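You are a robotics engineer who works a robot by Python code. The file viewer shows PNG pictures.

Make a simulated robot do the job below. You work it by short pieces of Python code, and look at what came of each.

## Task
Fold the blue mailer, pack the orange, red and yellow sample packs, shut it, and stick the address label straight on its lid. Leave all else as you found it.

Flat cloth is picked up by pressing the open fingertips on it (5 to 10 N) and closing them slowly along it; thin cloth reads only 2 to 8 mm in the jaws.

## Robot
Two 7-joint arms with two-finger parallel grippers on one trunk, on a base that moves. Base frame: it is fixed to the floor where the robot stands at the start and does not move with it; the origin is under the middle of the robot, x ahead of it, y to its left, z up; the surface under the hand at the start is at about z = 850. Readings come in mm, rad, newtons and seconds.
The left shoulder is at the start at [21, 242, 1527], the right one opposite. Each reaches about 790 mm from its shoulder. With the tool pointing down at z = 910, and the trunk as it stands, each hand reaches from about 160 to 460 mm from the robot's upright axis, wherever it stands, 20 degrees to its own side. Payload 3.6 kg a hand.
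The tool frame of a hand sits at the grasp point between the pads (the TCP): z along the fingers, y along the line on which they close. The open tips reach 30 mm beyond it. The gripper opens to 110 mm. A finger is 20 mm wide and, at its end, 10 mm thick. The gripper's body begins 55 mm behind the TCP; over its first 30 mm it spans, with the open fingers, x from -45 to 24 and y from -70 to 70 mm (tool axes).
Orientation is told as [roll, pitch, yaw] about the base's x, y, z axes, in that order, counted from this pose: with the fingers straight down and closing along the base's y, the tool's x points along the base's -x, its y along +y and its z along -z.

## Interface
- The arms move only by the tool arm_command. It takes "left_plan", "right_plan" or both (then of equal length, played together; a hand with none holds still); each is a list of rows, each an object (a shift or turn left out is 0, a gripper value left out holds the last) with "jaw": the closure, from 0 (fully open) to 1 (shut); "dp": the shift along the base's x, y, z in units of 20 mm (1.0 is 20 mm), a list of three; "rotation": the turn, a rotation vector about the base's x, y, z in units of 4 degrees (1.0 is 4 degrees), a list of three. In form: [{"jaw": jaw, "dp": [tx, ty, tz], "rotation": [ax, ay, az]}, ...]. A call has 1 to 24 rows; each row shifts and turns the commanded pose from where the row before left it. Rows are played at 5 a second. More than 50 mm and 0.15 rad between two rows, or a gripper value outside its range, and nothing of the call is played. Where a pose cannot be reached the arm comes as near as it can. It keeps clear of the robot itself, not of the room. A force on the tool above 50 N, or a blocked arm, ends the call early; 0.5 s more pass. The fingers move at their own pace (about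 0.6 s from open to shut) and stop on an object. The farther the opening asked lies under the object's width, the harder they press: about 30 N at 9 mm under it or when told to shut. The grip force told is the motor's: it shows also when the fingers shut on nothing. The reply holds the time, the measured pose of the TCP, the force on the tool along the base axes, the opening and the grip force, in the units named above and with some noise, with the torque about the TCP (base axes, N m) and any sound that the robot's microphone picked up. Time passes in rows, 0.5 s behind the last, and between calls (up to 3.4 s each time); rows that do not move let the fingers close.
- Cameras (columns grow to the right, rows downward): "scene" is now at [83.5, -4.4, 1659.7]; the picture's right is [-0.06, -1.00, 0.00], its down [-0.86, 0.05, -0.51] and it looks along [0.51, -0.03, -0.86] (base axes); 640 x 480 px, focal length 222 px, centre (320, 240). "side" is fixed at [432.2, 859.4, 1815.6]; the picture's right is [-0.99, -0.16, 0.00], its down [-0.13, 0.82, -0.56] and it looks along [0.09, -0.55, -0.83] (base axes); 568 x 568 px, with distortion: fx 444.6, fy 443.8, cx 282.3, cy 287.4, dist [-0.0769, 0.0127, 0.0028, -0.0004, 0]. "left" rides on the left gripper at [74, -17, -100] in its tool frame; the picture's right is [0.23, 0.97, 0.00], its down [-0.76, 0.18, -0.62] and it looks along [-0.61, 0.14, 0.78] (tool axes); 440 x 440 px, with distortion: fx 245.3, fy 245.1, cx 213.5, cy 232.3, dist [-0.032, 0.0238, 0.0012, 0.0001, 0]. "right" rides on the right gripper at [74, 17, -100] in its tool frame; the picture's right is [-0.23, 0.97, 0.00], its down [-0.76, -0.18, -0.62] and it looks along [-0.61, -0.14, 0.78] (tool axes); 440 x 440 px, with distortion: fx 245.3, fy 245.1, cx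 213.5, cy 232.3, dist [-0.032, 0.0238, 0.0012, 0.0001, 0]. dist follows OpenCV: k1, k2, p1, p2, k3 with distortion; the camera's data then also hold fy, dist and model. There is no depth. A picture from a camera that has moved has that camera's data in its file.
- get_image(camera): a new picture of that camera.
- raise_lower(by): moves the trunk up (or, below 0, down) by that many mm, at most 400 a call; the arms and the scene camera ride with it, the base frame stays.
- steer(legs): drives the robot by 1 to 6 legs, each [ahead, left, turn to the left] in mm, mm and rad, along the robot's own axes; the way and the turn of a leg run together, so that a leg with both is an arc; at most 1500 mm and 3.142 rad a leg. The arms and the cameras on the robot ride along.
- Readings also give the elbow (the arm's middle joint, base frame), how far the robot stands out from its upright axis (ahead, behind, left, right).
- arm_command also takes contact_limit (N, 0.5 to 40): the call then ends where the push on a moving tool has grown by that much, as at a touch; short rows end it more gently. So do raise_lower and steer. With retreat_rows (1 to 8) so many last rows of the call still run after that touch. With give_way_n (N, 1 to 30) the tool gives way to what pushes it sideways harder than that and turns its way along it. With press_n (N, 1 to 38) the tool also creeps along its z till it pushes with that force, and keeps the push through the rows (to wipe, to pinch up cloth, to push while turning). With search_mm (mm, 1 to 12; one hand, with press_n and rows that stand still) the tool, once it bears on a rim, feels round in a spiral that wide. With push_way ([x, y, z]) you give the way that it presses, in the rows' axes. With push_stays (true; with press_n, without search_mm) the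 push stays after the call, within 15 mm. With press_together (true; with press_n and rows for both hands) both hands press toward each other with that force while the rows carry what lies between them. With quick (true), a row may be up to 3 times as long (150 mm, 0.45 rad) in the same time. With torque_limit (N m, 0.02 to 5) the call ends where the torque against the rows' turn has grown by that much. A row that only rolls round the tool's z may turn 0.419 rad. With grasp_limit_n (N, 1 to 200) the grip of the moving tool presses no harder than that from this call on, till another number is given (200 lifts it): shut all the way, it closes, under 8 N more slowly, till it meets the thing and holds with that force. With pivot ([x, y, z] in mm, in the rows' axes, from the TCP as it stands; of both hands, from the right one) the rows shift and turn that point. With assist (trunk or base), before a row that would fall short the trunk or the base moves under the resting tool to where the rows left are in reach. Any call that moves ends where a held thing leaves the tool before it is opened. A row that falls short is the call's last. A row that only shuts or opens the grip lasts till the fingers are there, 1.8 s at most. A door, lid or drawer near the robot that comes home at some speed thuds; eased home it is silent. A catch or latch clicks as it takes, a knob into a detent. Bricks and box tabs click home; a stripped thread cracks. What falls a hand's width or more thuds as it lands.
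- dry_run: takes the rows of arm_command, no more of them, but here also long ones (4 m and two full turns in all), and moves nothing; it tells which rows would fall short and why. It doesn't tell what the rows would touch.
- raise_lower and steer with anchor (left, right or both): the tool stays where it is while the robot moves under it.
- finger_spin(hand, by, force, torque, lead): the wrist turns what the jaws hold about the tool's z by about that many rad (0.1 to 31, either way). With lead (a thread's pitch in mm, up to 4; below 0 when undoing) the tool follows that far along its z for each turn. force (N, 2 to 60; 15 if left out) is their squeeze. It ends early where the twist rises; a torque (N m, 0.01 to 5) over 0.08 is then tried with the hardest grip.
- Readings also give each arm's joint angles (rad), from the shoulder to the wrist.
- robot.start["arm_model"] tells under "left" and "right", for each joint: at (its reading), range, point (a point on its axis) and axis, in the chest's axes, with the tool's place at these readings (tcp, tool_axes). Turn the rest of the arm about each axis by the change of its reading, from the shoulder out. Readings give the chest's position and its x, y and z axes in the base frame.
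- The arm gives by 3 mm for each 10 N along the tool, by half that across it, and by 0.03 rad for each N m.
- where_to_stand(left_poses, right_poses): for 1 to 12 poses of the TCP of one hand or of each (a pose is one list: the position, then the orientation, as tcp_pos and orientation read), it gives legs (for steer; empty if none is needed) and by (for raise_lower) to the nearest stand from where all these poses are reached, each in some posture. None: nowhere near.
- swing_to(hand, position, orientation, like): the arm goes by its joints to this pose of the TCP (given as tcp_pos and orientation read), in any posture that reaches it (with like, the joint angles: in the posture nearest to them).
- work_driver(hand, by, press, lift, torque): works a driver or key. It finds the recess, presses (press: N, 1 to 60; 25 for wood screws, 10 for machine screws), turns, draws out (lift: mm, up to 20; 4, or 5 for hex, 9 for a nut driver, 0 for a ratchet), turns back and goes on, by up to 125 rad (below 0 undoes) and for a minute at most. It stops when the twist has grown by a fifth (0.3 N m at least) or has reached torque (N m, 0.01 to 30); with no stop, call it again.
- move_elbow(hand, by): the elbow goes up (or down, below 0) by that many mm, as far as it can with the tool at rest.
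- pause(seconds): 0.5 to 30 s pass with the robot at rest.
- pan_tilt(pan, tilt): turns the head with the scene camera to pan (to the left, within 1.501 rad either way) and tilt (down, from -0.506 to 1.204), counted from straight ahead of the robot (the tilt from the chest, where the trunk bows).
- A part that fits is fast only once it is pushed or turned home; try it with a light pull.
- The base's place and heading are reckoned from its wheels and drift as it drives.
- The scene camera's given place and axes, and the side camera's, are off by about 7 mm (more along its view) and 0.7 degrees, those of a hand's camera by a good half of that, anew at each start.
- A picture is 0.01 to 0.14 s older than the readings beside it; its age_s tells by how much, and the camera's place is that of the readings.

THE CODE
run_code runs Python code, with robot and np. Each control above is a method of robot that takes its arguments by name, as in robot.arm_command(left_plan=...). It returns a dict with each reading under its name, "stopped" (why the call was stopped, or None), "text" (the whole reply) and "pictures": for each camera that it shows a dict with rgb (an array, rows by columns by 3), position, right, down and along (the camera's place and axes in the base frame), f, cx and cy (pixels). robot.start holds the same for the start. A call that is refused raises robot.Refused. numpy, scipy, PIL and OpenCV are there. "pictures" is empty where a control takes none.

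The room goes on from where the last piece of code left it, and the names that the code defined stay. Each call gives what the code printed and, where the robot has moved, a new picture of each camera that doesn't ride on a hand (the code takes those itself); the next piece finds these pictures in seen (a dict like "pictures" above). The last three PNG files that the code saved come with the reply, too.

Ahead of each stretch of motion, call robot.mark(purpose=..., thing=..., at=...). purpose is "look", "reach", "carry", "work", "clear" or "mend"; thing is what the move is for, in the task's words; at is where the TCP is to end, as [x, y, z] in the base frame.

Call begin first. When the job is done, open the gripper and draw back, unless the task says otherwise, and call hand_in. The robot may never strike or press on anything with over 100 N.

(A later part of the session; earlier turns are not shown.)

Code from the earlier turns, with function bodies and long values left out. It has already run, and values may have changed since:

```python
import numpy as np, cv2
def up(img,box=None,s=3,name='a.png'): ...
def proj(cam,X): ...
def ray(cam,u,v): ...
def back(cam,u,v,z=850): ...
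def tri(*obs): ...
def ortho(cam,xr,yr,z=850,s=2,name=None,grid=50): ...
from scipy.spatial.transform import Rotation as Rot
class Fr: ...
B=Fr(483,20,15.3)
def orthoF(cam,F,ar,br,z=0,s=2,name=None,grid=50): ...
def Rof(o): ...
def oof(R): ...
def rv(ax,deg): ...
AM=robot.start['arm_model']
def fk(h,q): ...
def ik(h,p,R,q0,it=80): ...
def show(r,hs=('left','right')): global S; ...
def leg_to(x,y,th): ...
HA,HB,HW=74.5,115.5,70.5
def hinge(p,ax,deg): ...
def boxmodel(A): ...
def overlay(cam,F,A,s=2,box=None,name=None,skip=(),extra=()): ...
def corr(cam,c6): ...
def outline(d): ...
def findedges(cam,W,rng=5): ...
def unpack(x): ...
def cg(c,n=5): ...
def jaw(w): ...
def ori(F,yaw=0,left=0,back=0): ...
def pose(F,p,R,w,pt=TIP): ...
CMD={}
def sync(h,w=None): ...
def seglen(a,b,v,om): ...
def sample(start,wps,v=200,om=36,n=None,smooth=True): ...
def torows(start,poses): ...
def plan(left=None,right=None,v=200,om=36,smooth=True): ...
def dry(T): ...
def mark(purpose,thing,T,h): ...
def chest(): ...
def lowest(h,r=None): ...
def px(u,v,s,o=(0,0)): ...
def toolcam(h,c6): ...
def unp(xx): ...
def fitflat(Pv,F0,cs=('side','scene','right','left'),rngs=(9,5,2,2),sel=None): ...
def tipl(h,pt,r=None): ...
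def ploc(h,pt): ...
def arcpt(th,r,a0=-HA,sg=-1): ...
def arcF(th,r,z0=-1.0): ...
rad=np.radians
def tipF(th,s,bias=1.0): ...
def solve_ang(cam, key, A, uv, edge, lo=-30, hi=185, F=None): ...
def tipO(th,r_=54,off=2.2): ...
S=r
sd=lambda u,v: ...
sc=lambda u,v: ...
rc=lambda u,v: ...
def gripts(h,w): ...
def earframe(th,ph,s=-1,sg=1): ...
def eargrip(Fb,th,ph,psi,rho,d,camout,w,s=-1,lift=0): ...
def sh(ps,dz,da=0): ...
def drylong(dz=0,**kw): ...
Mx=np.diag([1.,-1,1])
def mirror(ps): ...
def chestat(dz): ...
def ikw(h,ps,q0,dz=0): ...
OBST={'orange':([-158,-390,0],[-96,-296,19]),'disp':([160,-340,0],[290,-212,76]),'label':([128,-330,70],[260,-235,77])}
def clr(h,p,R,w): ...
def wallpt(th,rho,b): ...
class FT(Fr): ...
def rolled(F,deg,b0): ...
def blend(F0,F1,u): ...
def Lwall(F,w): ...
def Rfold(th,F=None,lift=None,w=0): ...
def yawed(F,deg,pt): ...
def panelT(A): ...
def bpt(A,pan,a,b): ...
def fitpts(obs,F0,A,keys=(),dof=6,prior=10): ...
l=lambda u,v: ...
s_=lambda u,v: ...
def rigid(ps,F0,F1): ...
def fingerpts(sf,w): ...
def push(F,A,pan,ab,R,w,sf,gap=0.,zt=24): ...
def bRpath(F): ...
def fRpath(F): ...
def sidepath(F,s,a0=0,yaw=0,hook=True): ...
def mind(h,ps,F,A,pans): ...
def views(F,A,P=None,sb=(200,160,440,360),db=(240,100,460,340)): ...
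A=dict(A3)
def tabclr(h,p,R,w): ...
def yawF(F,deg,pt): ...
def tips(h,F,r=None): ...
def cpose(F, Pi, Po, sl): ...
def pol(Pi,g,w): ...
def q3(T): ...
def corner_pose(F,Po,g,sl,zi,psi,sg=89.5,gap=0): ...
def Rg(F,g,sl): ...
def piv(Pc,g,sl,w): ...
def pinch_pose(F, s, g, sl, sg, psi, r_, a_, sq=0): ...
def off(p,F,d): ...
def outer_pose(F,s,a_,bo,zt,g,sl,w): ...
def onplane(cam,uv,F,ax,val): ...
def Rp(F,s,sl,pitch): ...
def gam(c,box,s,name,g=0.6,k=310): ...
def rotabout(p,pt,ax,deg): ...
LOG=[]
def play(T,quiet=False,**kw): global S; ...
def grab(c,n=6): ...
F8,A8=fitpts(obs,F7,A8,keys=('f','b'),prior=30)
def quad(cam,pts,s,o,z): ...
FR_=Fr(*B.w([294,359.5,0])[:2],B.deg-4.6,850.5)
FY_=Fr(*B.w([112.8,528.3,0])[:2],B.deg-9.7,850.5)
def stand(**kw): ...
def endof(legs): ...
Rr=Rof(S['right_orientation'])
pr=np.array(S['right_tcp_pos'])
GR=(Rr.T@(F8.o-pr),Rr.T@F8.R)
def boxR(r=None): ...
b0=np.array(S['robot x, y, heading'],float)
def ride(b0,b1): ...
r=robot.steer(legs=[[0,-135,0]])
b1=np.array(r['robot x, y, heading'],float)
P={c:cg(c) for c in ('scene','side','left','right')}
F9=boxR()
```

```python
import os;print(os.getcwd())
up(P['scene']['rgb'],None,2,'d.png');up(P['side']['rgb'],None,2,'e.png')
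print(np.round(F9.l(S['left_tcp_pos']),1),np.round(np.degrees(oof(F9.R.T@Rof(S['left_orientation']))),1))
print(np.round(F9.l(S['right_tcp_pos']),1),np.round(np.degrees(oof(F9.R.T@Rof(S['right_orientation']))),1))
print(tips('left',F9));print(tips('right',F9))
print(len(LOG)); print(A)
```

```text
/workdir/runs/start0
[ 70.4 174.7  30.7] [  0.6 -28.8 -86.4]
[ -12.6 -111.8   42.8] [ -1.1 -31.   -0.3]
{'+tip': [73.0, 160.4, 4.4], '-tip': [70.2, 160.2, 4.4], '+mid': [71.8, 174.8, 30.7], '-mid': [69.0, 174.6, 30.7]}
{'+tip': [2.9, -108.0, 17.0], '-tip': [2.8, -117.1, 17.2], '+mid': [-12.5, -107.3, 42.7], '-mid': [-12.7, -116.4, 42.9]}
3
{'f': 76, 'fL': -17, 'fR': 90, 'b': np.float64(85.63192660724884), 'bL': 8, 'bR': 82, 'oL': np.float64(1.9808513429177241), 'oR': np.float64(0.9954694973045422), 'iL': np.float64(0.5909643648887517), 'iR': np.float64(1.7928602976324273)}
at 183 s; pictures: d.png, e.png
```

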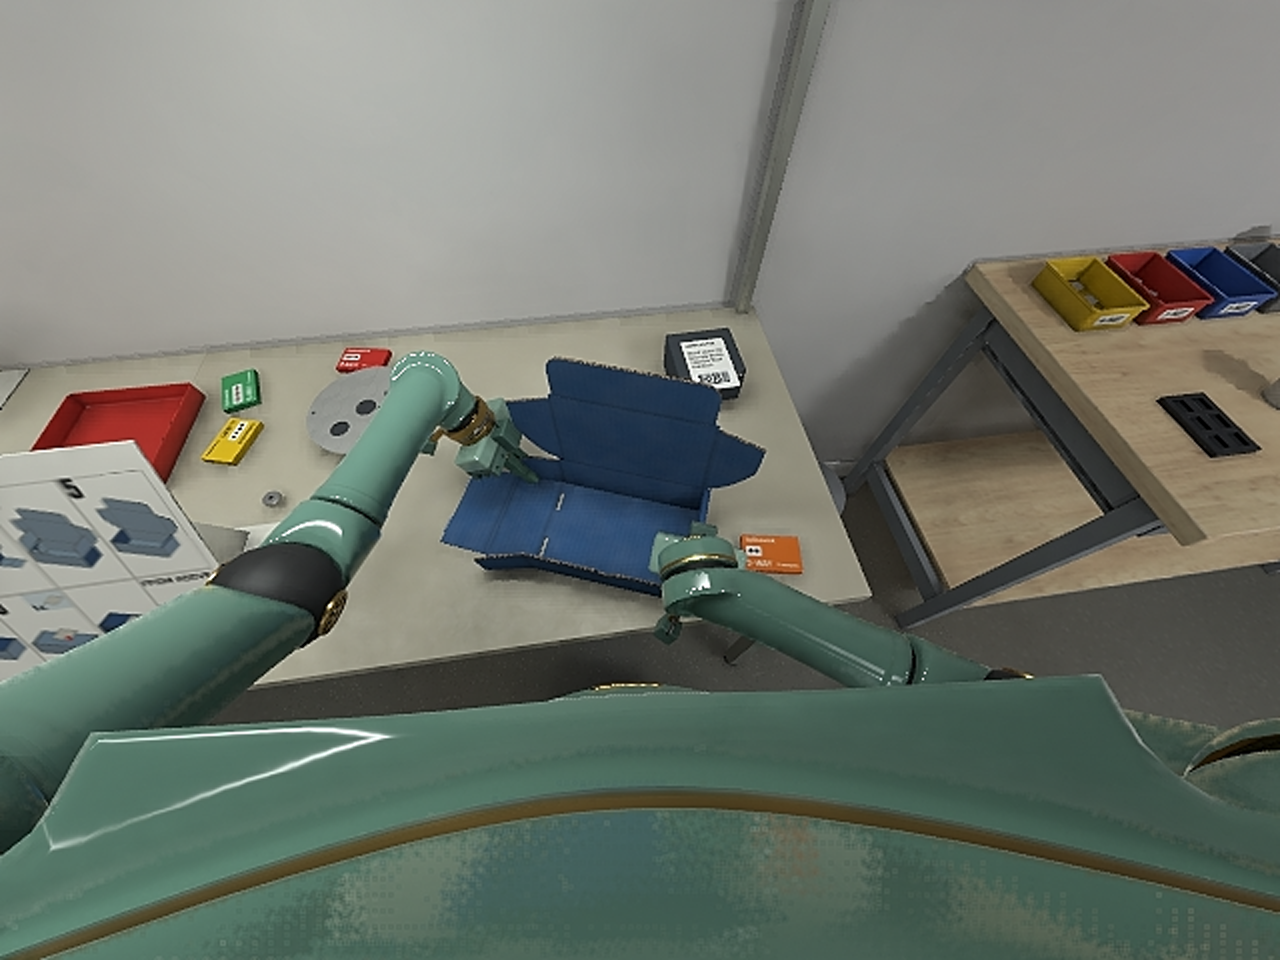

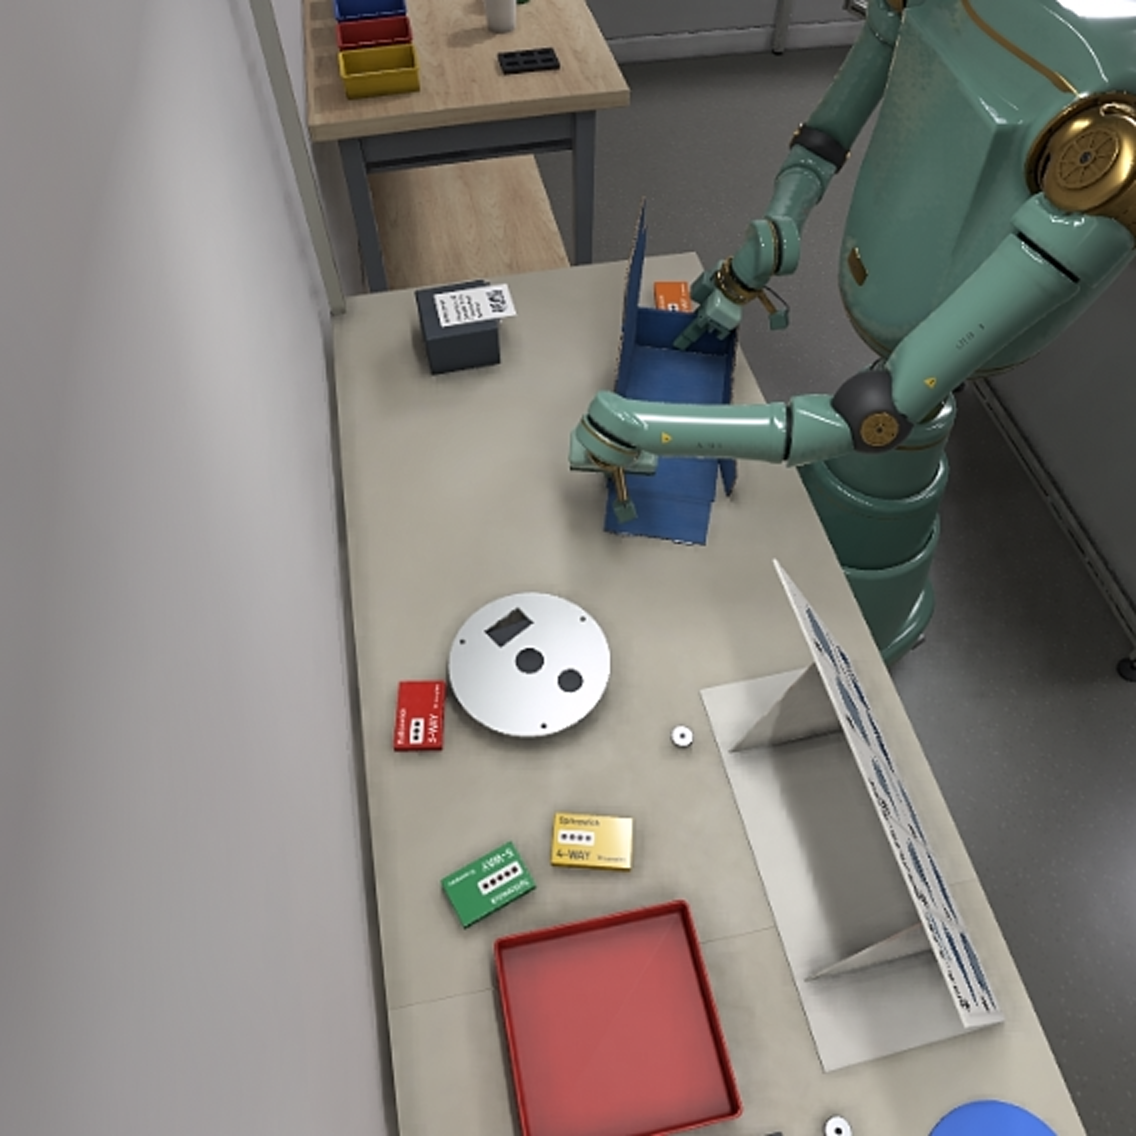

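```python
A=dict(A8)
def mirF(F,ps): return [(F.w(Mx@F.l(p)),F.R@Mx@F.R.T@R@Mx,w) for p,R,w in ps]
bLpath=lambda F:mirF(F,bRpath(F))
fLpath=lambda F:mirF(F,fRpath(F))
def flat(F):
    e=Rot.from_matrix(F.R).as_euler('xyz');return Fr(F.o[0],F.o[1],np.degrees(e[2]),850.5)
Ff=flat(F9);print(Ff.o,F9.o)
for ps,ph in zip(bLpath(Ff),(-8,15,45,75,105,135,162)):
    print(ph,np.round(Ff.l(ps[0])),ps[2],mind('left',ps,Ff,{**A,'bL':ph},['bL','b','lid','dL','fL','f','floor','oL']))
for ps,ph in zip(fLpath(Ff),(-20,15,55,90,120,150,168)):
    print(ph,np.round(Ff.l(ps[0])),ps[2],mind('left',ps,Ff,{**A,'fL':ph,'bL':82},['fL','f','bL','lid','dL','floor','oL']))
for dg in (0,8,16,24,31):
    G=yawF(Ff,dg,[0,0,0]);Rr=rigid(CMD['right'],Ff,G)
    L1=[rigid(CMD['left'],Ff,G)]+bLpath(G)[1:];fl=fLpath(G)
    L1+=[off(L1[-1],G,[-20,0,95]),off(fl[0],G,[0,0,95])]+fl
    print('==',dg,drylong(left=L1,right=[Rr]))
    L2=[rigid(CMD['left'],Ff,G)]+sidepath(G,1,0)
    L2+=[pose(G,[0,111,13],Rp(G,1,-3,31),9)]
    print('  side',drylong(left=L2,right=[Rr]))
```

```text
[ 428.14912061 -120.62690058  850.5       ] [ 428.14912061 -120.62690058  850.76822796]
-8 [ 67. 170.  47.] 34 {'bL': 0.0, 'b': 28.3, 'lid': 53.4, 'dL': 22.0, 'fL': 118.1, 'f': 118.2, 'floor': 39.8, 'oL': 17.6}
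15 [ 42. 175.  51.] 46 {'bL': 0.0, 'b': 37.1, 'lid': 59.6, 'dL': 12.1, 'fL': 91.1, 'f': 93.0, 'floor': 45.2, 'oL': 18.3}
45 [ 16. 166.  53.] 48 {'bL': 0.0, 'b': 41.8, 'lid': 56.5, 'dL': 9.8, 'fL': 62.1, 'f': 66.6, 'floor': 39.0, 'oL': 17.8}
75 [ -5. 141.  52.] 48 {'bL': 0.0, 'b': 42.6, 'lid': 37.1, 'dL': 30.4, 'fL': 34.3, 'f': 33.7, 'floor': 21.3, 'oL': 15.2}
105 [-11. 111.  51.] 44 {'bL': 0.0, 'b': 46.3, 'lid': 40.7, 'dL': 40.7, 'fL': 23.2, 'f': 21.3, 'floor': 13.4, 'oL': 13.4}
135 [ 2. 85. 51.] 34 {'bL': 0.0, 'b': 38.8, 'lid': 30.5, 'dL': 30.5, 'fL': 24.5, 'f': 22.3, 'floor': 14.0, 'oL': 25.1}
162 [27. 66. 52.] 24 {'bL': 0.0, 'b': 18.4, 'lid': 5.3, 'dL': 15.5, 'fL': 48.7, 'f': 42.0, 'floor': 16.6, 'oL': 42.5}
-20 [-118.  164.   57.] 6 {'fL': 0.1, 'f': 41.2, 'bL': 107.1, 'lid': 152.0, 'dL': 139.5, 'floor': 53.0, 'oL': 39.4}
15 [-90. 172.  58.] 20 {'fL': 0.0, 'f': 39.3, 'bL': 79.0, 'lid': 130.9, 'dL': 114.2, 'floor': 49.0, 'oL': 25.6}
55 [-74. 156.  58.] 48 {'fL': 0.0, 'f': 31.0, 'bL': 45.5, 'lid': 107.4, 'dL': 99.6, 'floor': 39.4, 'oL': 27.6}
90 [-68. 127.  56.] 66 {'fL': 0.0, 'f': 18.3, 'bL': 25.3, 'lid': 93.7, 'dL': 93.5, 'floor': 28.3, 'oL': 26.9}
120 [-66. 100.  56.] 62 {'fL': 0.0, 'f': 14.9, 'bL': 27.6, 'lid': 93.4, 'dL': 93.9, 'floor': 25.1, 'oL': 26.3}
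150 [-69.  77.  58.] 40 {'fL': 0.0, 'f': 6.8, 'bL': 51.6, 'lid': 96.8, 'dL': 96.8, 'floor': 23.6, 'oL': 38.6}
168 [-75.  68.  59.] 22 {'fL': 0.0, 'f': 4.0, 'bL': 69.1, 'lid': 102.9, 'dL': 103.3, 'floor': 25.1, 'oL': 47.2}
== 0 every row is in reach
  side every row is in reach
== 8 every row is in reach
  side every row is in reach
== 16 every row is in reach
  side every row is in reach
== 24 every row is in reach
  side every row is in reach
== 31 left hand would fall short: row 9 (row 9: joint 4 at its end (1 is at the shoulder); short by 17.0 mm and 0.052 rad; another posture of the arm reaches the last pose
  side every row is in reach
at 183 s; pictures: scene, side
```

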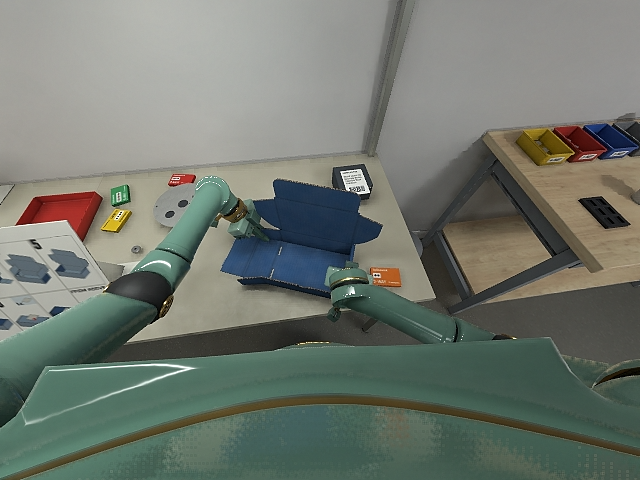

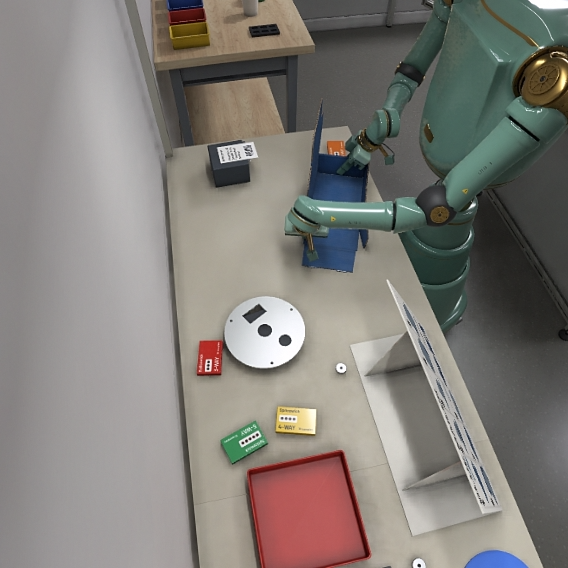

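```python
def segd(p,a,b):
    t=np.clip((p-a)@(b-a)/((b-a)@(b-a)),0,1);return np.linalg.norm(p-a-t*(b-a))
BD=[np.array([-79,362,268.]),np.array([-200,350,0.])]
BDdir=np.array([-0.10,0.995,0])
BDP=np.array([BD[0]*(1-u)+BD[1]*u+BDdir*v for u in np.linspace(0,1,15) for v in np.linspace(0,420,22)])
def armpts(h,ps,q0,dz=0):
    c,Rc=chestat(dz);out=[]
    for p,R,w in ps:
        q0,e,pts=ik(h,Rc.T@(p-c),Rc.T@R,q0);out.append((q0,e,B.l(pts@Rc.T+c)))
    return out
def lidpts(F,A):
    M=boxmodel(A);o=[]
    for k in ('lid','t','dL','dR'):
        W=F.w(M[k]);W=np.vstack([W,W[:1]])
        o+= [np.linspace(W[i],W[i+1],8) for i in range(len(W)-1)]
    return B.l(np.vstack(o))
def armclr(pts,Q):
    return round(min(min(segd(q,pts[1],pts[3])-55,segd(q,pts[3],pts[5])-48,np.linalg.norm(q-pts[3])-62) for q in Q))
for dg in (0,16):
    G=yawF(Ff,dg,[0,0,0]);L1=bLpath(G)[1:];fl=fLpath(G)
    L1+=[off(L1[-1],G,[-20,0,60]),off(fl[0],G,[0,0,60])]+fl+sidepath(G,1,0)+[pose(G,[0,111,13],Rp(G,1,-3,31),9)]
    LP=lidpts(G,A);print('==',dg)
    for ps,(q,e,pts) in zip(L1,armpts('left',L1,S['left_joint angles'])):
        print(np.round(G.l(ps[0])),np.round(q,2),round(e,3),'elb',np.round(pts[3]),'board',armclr(pts,BDP),'lid',armclr(pts,LP))
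print(np.array(AM['left']['range']))
```

```text
== 0
[ 42. 175.  51.] [ 0.54  0.25 -0.36  1.15  1.59 -1.95 -1.  ] 0.0 elb [-259.  184.  241.] board 151 lid 70
[ 16. 166.  53.] [ 0.4   0.31 -0.44  1.49  1.38 -1.92 -0.8 ] 0.0 elb [-298.  200.  223.] board 167 lid 57
[ -5. 141.  52.] [ 0.31  0.31 -0.55  1.69  1.12 -1.93 -0.62] 0.0 elb [-324.  196.  211.] board 194 lid 67
[-11. 111.  51.] [ 0.28  0.25 -0.66  1.76  0.89 -1.94 -0.52] 0.001 elb [-334.  178.  203.] board 210 lid 75
[ 2. 85. 51.] [ 0.3   0.2  -0.71  1.72  0.82 -1.9  -0.5 ] 0.0 elb [-328.  159.  202.] board 218 lid 70
[27. 66. 52.] [ 0.37  0.13 -0.73  1.61  0.8  -1.88 -0.5 ] 0.0 elb [-308.  136.  207.] board 225 lid 46
[  7.  66. 112.] [ 0.32  0.09 -0.64  1.84  0.95 -2.23 -0.36] 0.0 elb [-320.  128.  202.] board 236 lid 64
[-118.  164.  117.] [-0.01  0.41 -0.17  2.12  1.68 -2.28 -0.49] 0.0 elb [-414.  236.  206.] board 179 lid 193
[-118.  164.   57.] [-0.08  0.25 -0.09  1.96  1.44 -2.18 -0.79] 0.001 elb [-436.  190.  191.] board 172 lid 174
[-90. 172.  58.] [-0.01  0.22 -0.11  1.91  1.33 -2.16 -0.81] 0.0 elb [-416.  182.  190.] board 179 lid 154
[-74. 156.  58.] [ 0.01  0.17 -0.21  1.94  1.11 -2.13 -0.78] 0.0 elb [-411.  163.  186.] board 218 lid 136
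[-68. 127.  56.] [-0.    0.12 -0.32  1.95  0.9  -2.09 -0.74] 0.0 elb [-415.  144.  184.] board 258 lid 131
[-66. 100.  56.] [-0.    0.07 -0.4   1.95  0.81 -2.1  -0.69] 0.0 elb [-415.  127.  183.] board 282 lid 124
[-69.  77.  58.] [-0.01  0.03 -0.44  1.95  0.76 -2.11 -0.66] 0.0 elb [-420.  115.  183.] board 300 lid 127
[-75.  68.  59.] [-0.03  0.02 -0.46  1.97  0.75 -2.11 -0.64] 0.0 elb [-426.  111.  183.] board 308 lid 134
[ -0. 279.   5.] [ 0.6   0.06  0.49  0.85  1.04 -2.21  0.1 ] 0.0 elb [-243.  148.  245.] board 97 lid 172
[ -0. 272.  50.] [ 0.59 -0.05  0.6   1.1   1.16 -2.56  0.35] 0.0 elb [-246.  118.  242.] board 103 lid 162
[ -0. 241. 101.] [ 0.8  -0.37  1.06  1.35  0.77 -2.83  0.28] 0.012 elb [-212.   27.  289.] board 120 lid 132
[  0. 199. 132.] [ 0.55 -0.37  0.62  1.54  1.14 -2.83  0.61] 0.163 elb [-264.   19.  248.] board 165 lid 116
[  0. 155. 145.] [ 0.39 -0.37  0.35  1.7   1.27 -2.83  0.83] 0.156 elb [-301.   13.  229.] board 212 lid 104
[ -0. 125. 140.] [ 0.34 -0.37  0.21  1.74  1.27 -2.83  0.93] 0.098 elb [-316.    9.  224.] board 247 lid 83
[  0. 111. 120.] [ 0.32 -0.37  0.16  1.7   1.23 -2.83  0.95] 0.015 elb [-320.    8.  223.] board 264 lid 65
[  0. 100.  96.] [ 0.28 -0.26  0.01  1.66  1.16 -2.61  0.89] 0.001 elb [-328.   35.  211.] board 276 lid 49
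[-0. 99. 81.] [ 0.27 -0.22 -0.06  1.63  1.07 -2.48  0.85] 0.0 elb [-332.   48.  206.] board 281 lid 42
[ -0. 100.  68.] [ 0.26 -0.18 -0.14  1.61  0.97 -2.38  0.83] 0.0 elb [-335.   56.  203.] board 287 lid 34
[  0. 104.  59.] [ 0.26 -0.15 -0.21  1.59  0.88 -2.33  0.83] 0.0 elb [-335.   63.  202.] board 289 lid 29
[ -0. 108.  55.] [ 0.26 -0.14 -0.25  1.58  0.82 -2.3   0.84] 0.0 elb [-335.   67.  201.] board 291 lid 27
[  0. 110.  53.] [ 0.26 -0.13 -0.28  1.57  0.77 -2.29  0.86] 0.0 elb [-335.   68.  201.] board 291 lid 25
[-15. 110.  39.] [ 0.01  0.2  -0.56  1.86  0.35 -1.45  0.75] 0.0 elb [-415.  164.  186.] board 267 lid 138
== 16
[ 42. 175.  51.] [ 0.27  0.36 -0.29  1.52  1.53 -1.81 -0.74] 0.001 elb [-334.  218.  215.] board 137 lid 70
[ 16. 166.  53.] [ 0.2   0.38 -0.4   1.75  1.28 -1.84 -0.51] 0.0 elb [-356.  221.  210.] board 174 lid 57
[ -5. 141.  52.] [ 0.18  0.33 -0.54  1.86  1.02 -1.95 -0.3 ] 0.0 elb [-364.  202.  201.] board 216 lid 67
[-11. 111.  51.] [ 0.19  0.24 -0.66  1.85  0.82 -2.03 -0.18] 0.0 elb [-362.  172.  195.] board 229 lid 75
[ 2. 85. 51.] [ 0.23  0.18 -0.71  1.79  0.76 -2.   -0.17] 0.0 elb [-349.  154.  195.] board 233 lid 70
[27. 66. 52.] [ 0.31  0.12 -0.72  1.67  0.75 -1.97 -0.19] 0.0 elb [-325.  135.  201.] board 234 lid 46
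[  7.  66. 112.] [ 0.25  0.05 -0.63  1.89  0.88 -2.33 -0.06] 0.0 elb [-341.  115.  195.] board 256 lid 64
[-118.  164.  117.] [-0.23  0.35 -0.18  2.33  1.39 -2.13 -0.31] 0.0 elb [-481.  218.  204.] board 232 lid 193
[-118.  164.   57.] [-0.3   0.24 -0.15  2.16  1.19 -1.93 -0.62] 0.001 elb [-503.  187.  200.] board 219 lid 174
[-90. 172.  58.] [-0.22  0.23 -0.16  2.12  1.13 -1.97 -0.59] 0.0 elb [-480.  184.  194.] board 216 lid 154
[-74. 156.  58.] [-0.16  0.18 -0.27  2.1   0.94 -2.03 -0.5 ] 0.0 elb [-462.  164.  188.] board 252 lid 136
[-68. 127.  56.] [-0.12  0.11 -0.4   2.06  0.75 -2.06 -0.43] 0.0 elb [-451.  139.  184.] board 289 lid 131
[-66. 100.  56.] [-0.09  0.05 -0.47  2.02  0.68 -2.09 -0.38] 0.0 elb [-443.  117.  183.] board 311 lid 124
[-69.  77.  58.] [-0.08  0.   -0.51  1.99  0.63 -2.1  -0.35] 0.0 elb [-442.  103.  183.] board 325 lid 127
[-75.  68.  59.] [-0.09 -0.01 -0.54  2.    0.61 -2.1  -0.33] 0.0 elb [-445.   97.  184.] board 331 lid 134
[  0. 279.   5.] [ 0.28 -0.08  0.64  1.4   1.22 -2.4   0.38] 0.0 elb [-333.  108.  198.] board 47 lid 178
[  0. 272.  50.] [ 0.32 -0.17  0.69  1.57  1.42 -2.76  0.68] 0.0 elb [-323.   83.  203.] board 52 lid 168
[  0. 241. 101.] [ 0.19 -0.01  0.37  1.77  1.85 -2.83  1.16] 0.0 elb [-356.  125.  191.] board 85 lid 160
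[  0. 199. 132.] [ 0.17  0.03  0.19  1.9   1.89 -2.81  1.37] 0.001 elb [-360.  131.  191.] board 135 lid 138
[ -0. 155. 145.] [ 0.18 -0.01  0.04  1.96  1.8  -2.81  1.49] 0.0 elb [-356.  114.  191.] board 192 lid 117
[  0. 125. 140.] [ 0.18 -0.12 -0.02  1.95  1.63 -2.83  1.48] 0.001 elb [-356.   78.  194.] board 234 lid 87
[  0. 111. 120.] [ 0.16 -0.24  0.01  1.91  1.3  -2.7   1.24] 0.0 elb [-364.   42.  199.] board 255 lid 65
[ -0. 100.  96.] [ 0.14 -0.19 -0.07  1.84  1.14 -2.48  1.13] 0.001 elb [-370.   54.  195.] board 270 lid 49
[-0. 99. 81.] [ 0.14 -0.17 -0.12  1.8   1.05 -2.39  1.09] 0.0 elb [-371.   61.  193.] board 278 lid 42
[  0. 100.  68.] [ 0.14 -0.15 -0.18  1.77  0.95 -2.34  1.1 ] 0.0 elb [-370.   66.  192.] board 287 lid 34
[  0. 104.  59.] [ 0.15 -0.13 -0.23  1.73  0.87 -2.32  1.11] 0.0 elb [-368.   69.  192.] board 292 lid 29
[ -0. 108.  55.] [ 0.15 -0.13 -0.26  1.71  0.82 -2.33  1.13] 0.0 elb [-366.   70.  192.] board 296 lid 26
[ -0. 110.  53.] [ 0.16 -0.13 -0.28  1.7   0.78 -2.34  1.16] 0.0 elb [-365.   69.  193.] board 300 lid 25
[-15. 110.  39.] [-0.03  0.21 -0.66  1.91  0.21 -1.61  1.19] 0.0 elb [-428.  162.  186.] board 280 lid 138
[[-1.15192  2.96706]
 [-0.40143  2.56563]
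 [-2.56563  2.56563]
 [ 0.03491  2.51327]
 [-2.86234  2.86234]
 [-2.86234  2.86234]
 [-3.00197  3.00197]]
at 183 s; pictures: none, as the robot has not moved
```

```python
def bLpath(F):
    return mirF(F,[push(F,{**A,'bR':ph},'bR',(HA+rho,-113-d_),ori(F,90,left=-sl,back=bk),w,-1) for ph,rho,d_,sl,bk,w in
     ((15,27,50,31,0,40),(45,32,52,22,4,48),(75,32,52,8,8,48),(105,32,52,0,12,44),(135,32,52,0,16,34),(163,32,52,0,18,24))])
piv0=[0,45,0]
Gs=[yawF(Ff,dg,piv0) for dg in (2,6,10,14,16,16)];G=Gs[-1]
WL=[bLpath(g)[i] for i,g in enumerate(Gs)];WR=[rigid(CMD['right'],Ff,g) for g in Gs]
for ps,g,ph in zip(WL,Gs,(15,45,75,105,135,163)): print(ph,np.round(g.l(ps[0])),ps[2],mind('left',ps,g,{**A,'bL':ph},['bL','b','lid','dL','fL','f','floor','oL']))
# sample the left hand in the box frame, then ride both hands with the turning box
Tl=sample(CMD['left'],bLpath(Ff),v=110,om=30);N=len(Tl)
us=np.clip((np.arange(N)+1)/(N*0.8),0,1);us=us*us*(3-2*us)
Fs=[yawF(Ff,16*u,piv0) for u in us]
T={'left':[rigid(p,Ff,f) for p,f in zip(Tl,Fs)],'right':[rigid(CMD['right'],Ff,f) for f in Fs]}
q3(T);print(N,[round(t[2]) for t in T['left']]);print([np.round(Ff.l(t[0])).tolist() for t in Tl])
print(max(seglen(a_,b_,49,8.5) for a_,b_ in zip([CMD['left']]+T['left'],T['left'])))
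dry(T);print(np.round(B.l(G.o),1))
```

```text
15 [ 45. 176.  49.] 40 {'bL': 0.0, 'b': 39.1, 'lid': 62.7, 'dL': 9.6, 'fL': 93.7, 'f': 98.7, 'floor': 44.7, 'oL': 15.5}
45 [ 16. 167.  53.] 48 {'bL': 0.0, 'b': 41.8, 'lid': 57.2, 'dL': 12.0, 'fL': 62.3, 'f': 67.0, 'floor': 39.2, 'oL': 17.6}
75 [ -5. 141.  52.] 48 {'bL': 0.0, 'b': 42.6, 'lid': 37.1, 'dL': 30.4, 'fL': 34.3, 'f': 33.7, 'floor': 21.3, 'oL': 15.2}
105 [-11. 111.  51.] 44 {'bL': 0.0, 'b': 46.3, 'lid': 40.7, 'dL': 40.7, 'fL': 23.2, 'f': 21.3, 'floor': 13.4, 'oL': 13.4}
135 [ 1. 85. 50.] 34 {'bL': 0.0, 'b': 38.9, 'lid': 33.4, 'dL': 33.4, 'fL': 20.8, 'f': 18.5, 'floor': 12.6, 'oL': 24.5}
163 [27. 66. 50.] 24 {'bL': 0.0, 'b': 17.5, 'lid': 10.2, 'dL': 18.2, 'fL': 44.2, 'f': 36.7, 'floor': 14.5, 'oL': 42.2}
11 [15, 41, 45, 45, 45, 45, 45, 41, 34, 27, 24]
[[60.0, 176.0, 41.0], [42.0, 176.0, 49.0], [24.0, 171.0, 53.0], [11.0, 164.0, 53.0], [2.0, 154.0, 53.0], [-4.0, 142.0, 52.0], [-9.0, 124.0, 51.0], [-9.0, 104.0, 50.0], [1.0, 85.0, 50.0], [17.0, 71.0, 50.0], [27.0, 66.0, 50.0]]
0.7800202082443038
11 rows: every row is in reach
[ -77.6 -122.8    0.5]
at 183 s; pictures: scene, side
```

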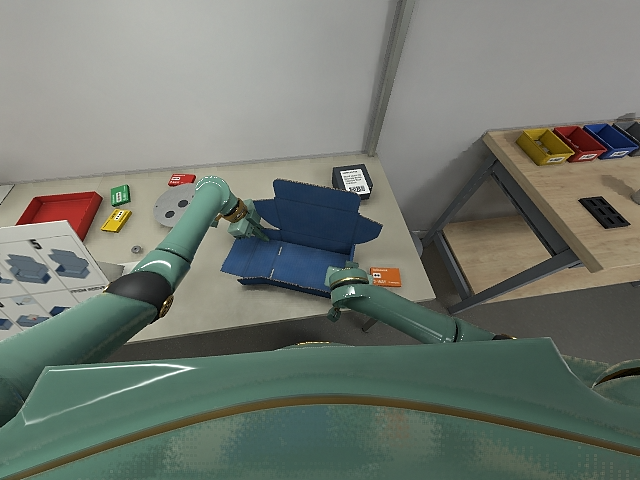

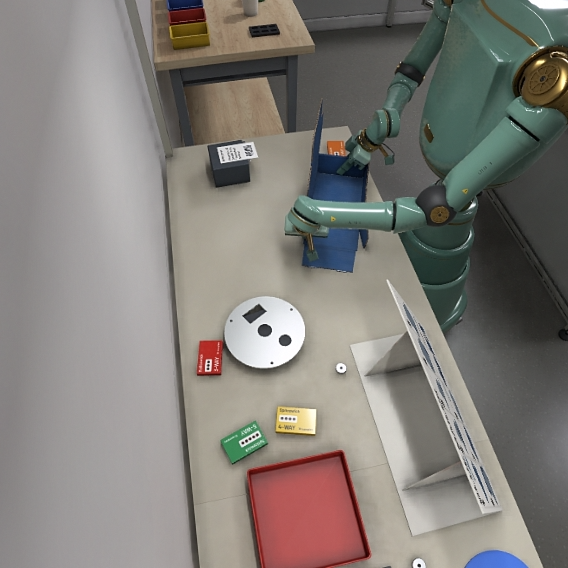

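```python
Tl=sample((CMD['left'][0],CMD['left'][1],24),bLpath(Ff),v=85,om=24);Tl=[(CMD['left'][0]+Ff.R@[-3,0,1],CMD['left'][1],20)]+Tl;N=len(Tl)
us=np.clip((np.arange(N))/(N*0.8),0,1);us=us*us*(3-2*us)
Fs=[yawF(Ff,16*u,piv0) for u in us]
T={'left':[rigid(p,Ff,f) for p,f in zip(Tl,Fs)],'right':[rigid(CMD['right'],Ff,f) for f in Fs]}
q3(T);cl=[min(mind('left',p,Ff,A,['b','lid','dL','f','fL','floor']).values()) for p in Tl];print(cl)
if min(cl)>5 and dry(T):
    mark('work','blue mailer: fold in the left-back ear',T,'left');play(T)
    P={c:cg(c) for c in ('scene','side','left','right')}
    F9=boxR();views(F9,{**A,'bL':160},sb=(200,140,460,360),db=(240,100,480,340))
```

```text
[13.9, 14.8, 8.3, 17.3, 14.8, 12.3, 19.4, 25.7, 19.2, 14.8, 13.1, 12.6, 12.9, 13.8, 10.2]
15 rows: every row is in reach
t 186.2 stopped None
left B [-51.  -60.8  51.1] rpy [ 17.2   0.1 -89.9] F [-0.6  0.4  0. ] M [-0.01  0.01 -0.01] open 23.9 0.0 elb [-320.  133.  200.] q [ 0.33  0.12 -0.75  1.64  0.67 -1.88 -0.22]
right B [ -88.4 -234.8   40.5] rpy [  0.1 -30.3  -0.2] F [-0.3 -1.1  1.7] M [-0.03  0.25 -0.02] open 9.1 30.0 elb [-325. -488.  224.] q [ 0.36  0.48 -1.1   1.87  0.5  -1.62  1.64]
  > left joints allow a turn about the tool's z of: [3.316, -0.873]
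  > right joints allow a turn about the tool's z of: [2.094, -5.76]
  > stops so far: 2, the hardest at 51 N
  left meas-cmd [ 0.4 -4.2  0.1] [ 0.1  0.8 -0.5]
  right meas-cmd [-0.8  0.4 -0.4] [-0.  -0.1 -0.2]
at 186 s; pictures: scene, side, b.png, c.png
```

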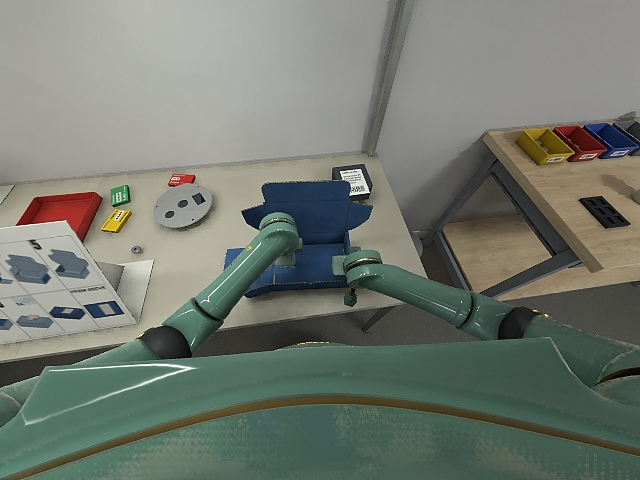

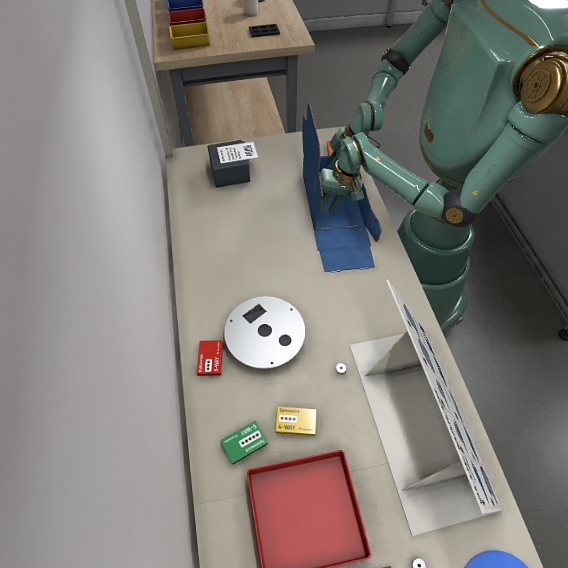

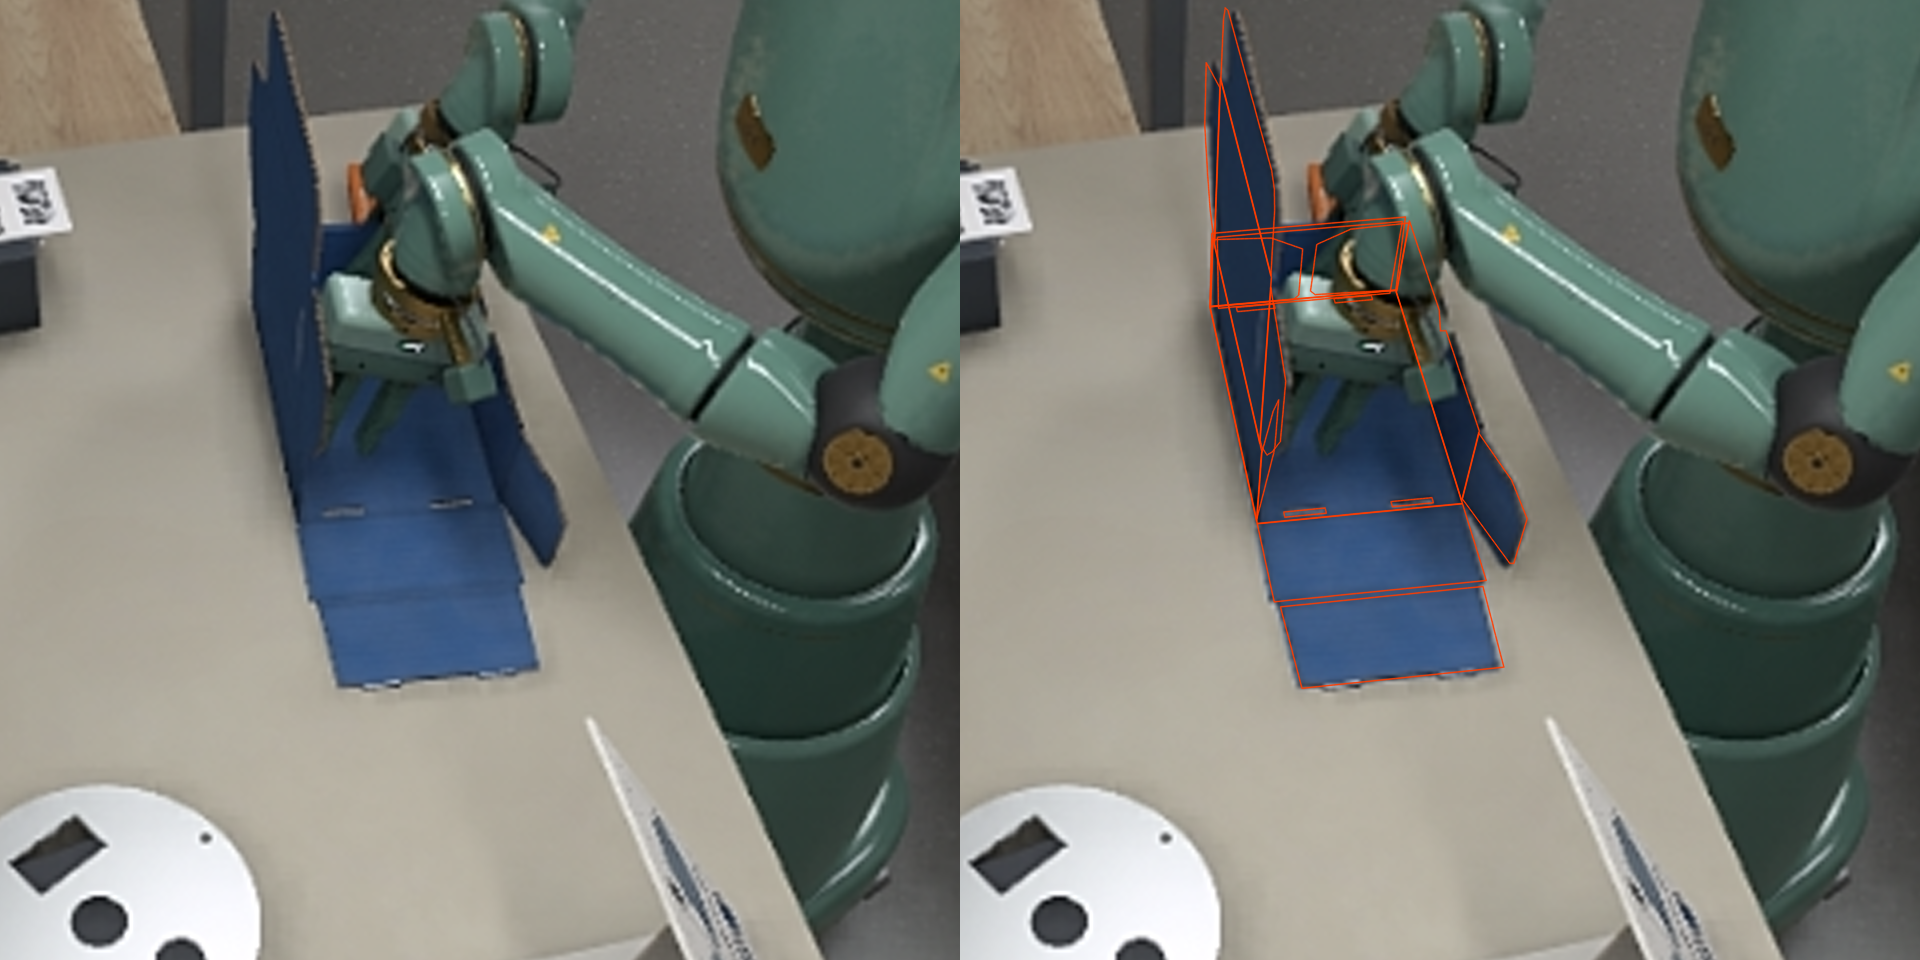

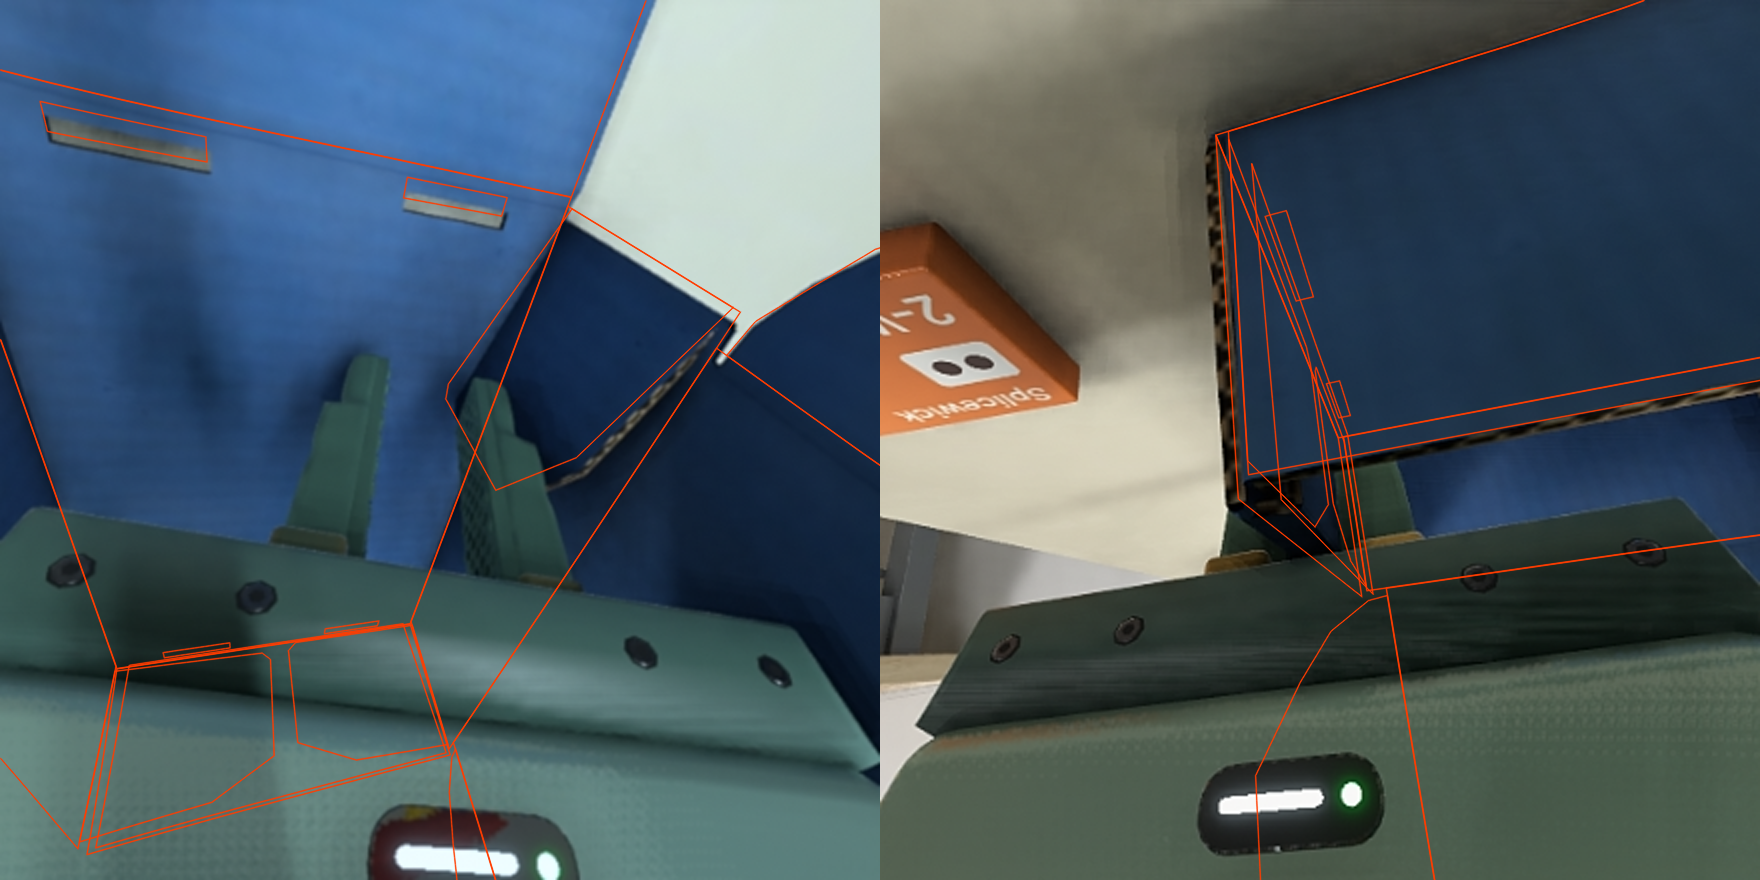

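```python
A['bL']=84
fl=fLpath(G);Rm=lambda sl,bk:G.R@Mx@G.R.T@ori(G,90,left=-sl,back=bk)@Mx
way=[(G.w([9,76,80]),Rm(2,15),18),(G.w([-22,98,111]),Rm(8,11),6),(G.w([-75,143,116]),Rm(17,7),6),(G.w([-114,165,102]),Rm(23,4),6),fl[0]]
T1=plan(left=way,v=170,om=30)
for p in T1['left']: print(np.round(G.l(p[0])),round(p[2]),mind('left',p,G,A,['b','lid','dL','f','fL','bL']))
ok=dry(T1)
Tf=sample(fl[0],fl[1:],v=75,om=24);print(len(Tf),[round(t[2]) for t in Tf])
print([min(mind('left',p,G,A,['b','lid','dL','f','bL','floor']).values()) for p in Tf])
```

```text
[20. 70. 64.] 21 {'b': 26.2, 'lid': 15.7, 'dL': 18.8, 'f': 39.8, 'fL': 45.4, 'bL': 34.9}
[ 3. 80. 88.] 15 {'b': 46.4, 'lid': 29.2, 'dL': 29.2, 'f': 56.1, 'fL': 58.5, 'bL': 28.1}
[-17.  94. 109.] 8 {'b': 72.1, 'lid': 45.9, 'dL': 45.9, 'f': 50.1, 'fL': 52.3, 'bL': 32.1}
[-38. 112. 114.] 6 {'b': 96.0, 'lid': 65.5, 'dL': 65.5, 'f': 32.4, 'fL': 33.3, 'bL': 42.3}
[-62. 133. 116.] 6 {'b': 121.3, 'lid': 89.9, 'dL': 87.3, 'f': 19.1, 'fL': 20.5, 'bL': 63.6}
[-89. 152. 114.] 6 {'b': 150.1, 'lid': 120.7, 'dL': 112.5, 'f': 27.1, 'fL': 16.0, 'bL': 89.4}
[-114.  165.  103.] 6 {'b': 173.5, 'lid': 147.9, 'dL': 135.0, 'f': 39.9, 'fL': 12.7, 'bL': 111.1}
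[-117.  165.   77.] 6 {'b': 163.9, 'lid': 151.5, 'dL': 138.3, 'f': 41.2, 'fL': 7.8, 'bL': 110.0}
[-118.  164.   57.] 6 {'b': 157.2, 'lid': 152.0, 'dL': 139.5, 'f': 41.2, 'fL': 3.4, 'bL': 107.9}
9 rows: every row is in reach
11 [10, 17, 28, 44, 55, 63, 64, 62, 50, 33, 22]
[39.6, 39.8, 38.2, 32.7, 24.0, 18.2, 16.5, 14.9, 9.9, 5.2, 4.0]
at 186 s; pictures: scene, side
```

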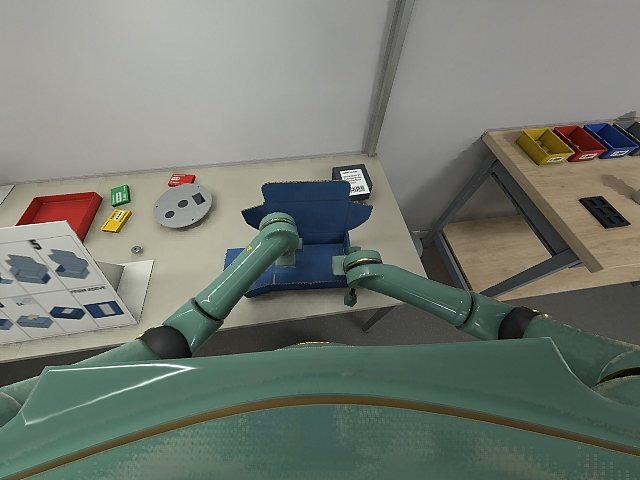

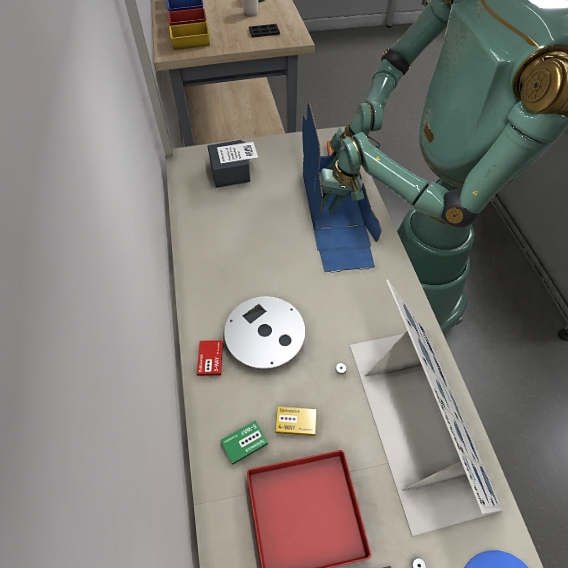

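```python
way[3]=off(way[3],G,[-4,0,0]);way[4]=off(fl[0],G,[-4,0,0])
T1=plan(left=way,v=160,om=30)
Tf=sample(way[4],fl[1:],v=62,om=22)
T=q3({'left':T1['left']+Tf})
if dry(T):
    n1=len(T1['left'])
    mark('reach','blue mailer: left-front ear',T1,'left');play({'left':T['left'][:n1]},quiet=True)
    if not S['stopped']:
        mark('work','blue mailer: fold in the left-front ear',T,'left');play({'left':T['left'][n1:]})
    P={c:cg(c) for c in ('scene','side','left','right')}
    F9=boxR();views(G,{**A,'fL':168},sb=(200,140,460,360),db=(240,100,480,340))
```

```text
22 rows: every row is in reach
  left meas-cmd [-1.2 -4.7  0.3] [-0.   0.4 -0.8]
t 191.6 stopped None
left B [-153.6  -61.    59.5] rpy [  9.3  -4.  -89.8] F [ 1.   1.2 -0.7] M [-0.01 -0.01 -0.02] open 22.5 0.5 elb [-423.  103.  185.] q [-0.02  0.   -0.57  1.95  0.68 -2.13 -0.27]
right B [ -88.3 -234.8   40.4] rpy [  0.1 -30.4   0.2] F [-2.1 -0.6  2.9] M [-0.05  0.17  0.1 ] open 9.1 29.5 elb [-325. -488.  224.] q [ 0.36  0.48 -1.1   1.88  0.5  -1.62  1.64]
  > left joints allow a turn about the tool's z of: [3.491, -0.175]
  > stops so far: 2, the hardest at 51 N
  left meas-cmd [-0.1 -5.2  0.3] [ 0.   0.7 -0.5]
at 192 s; pictures: scene, side, b.png, c.png
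```

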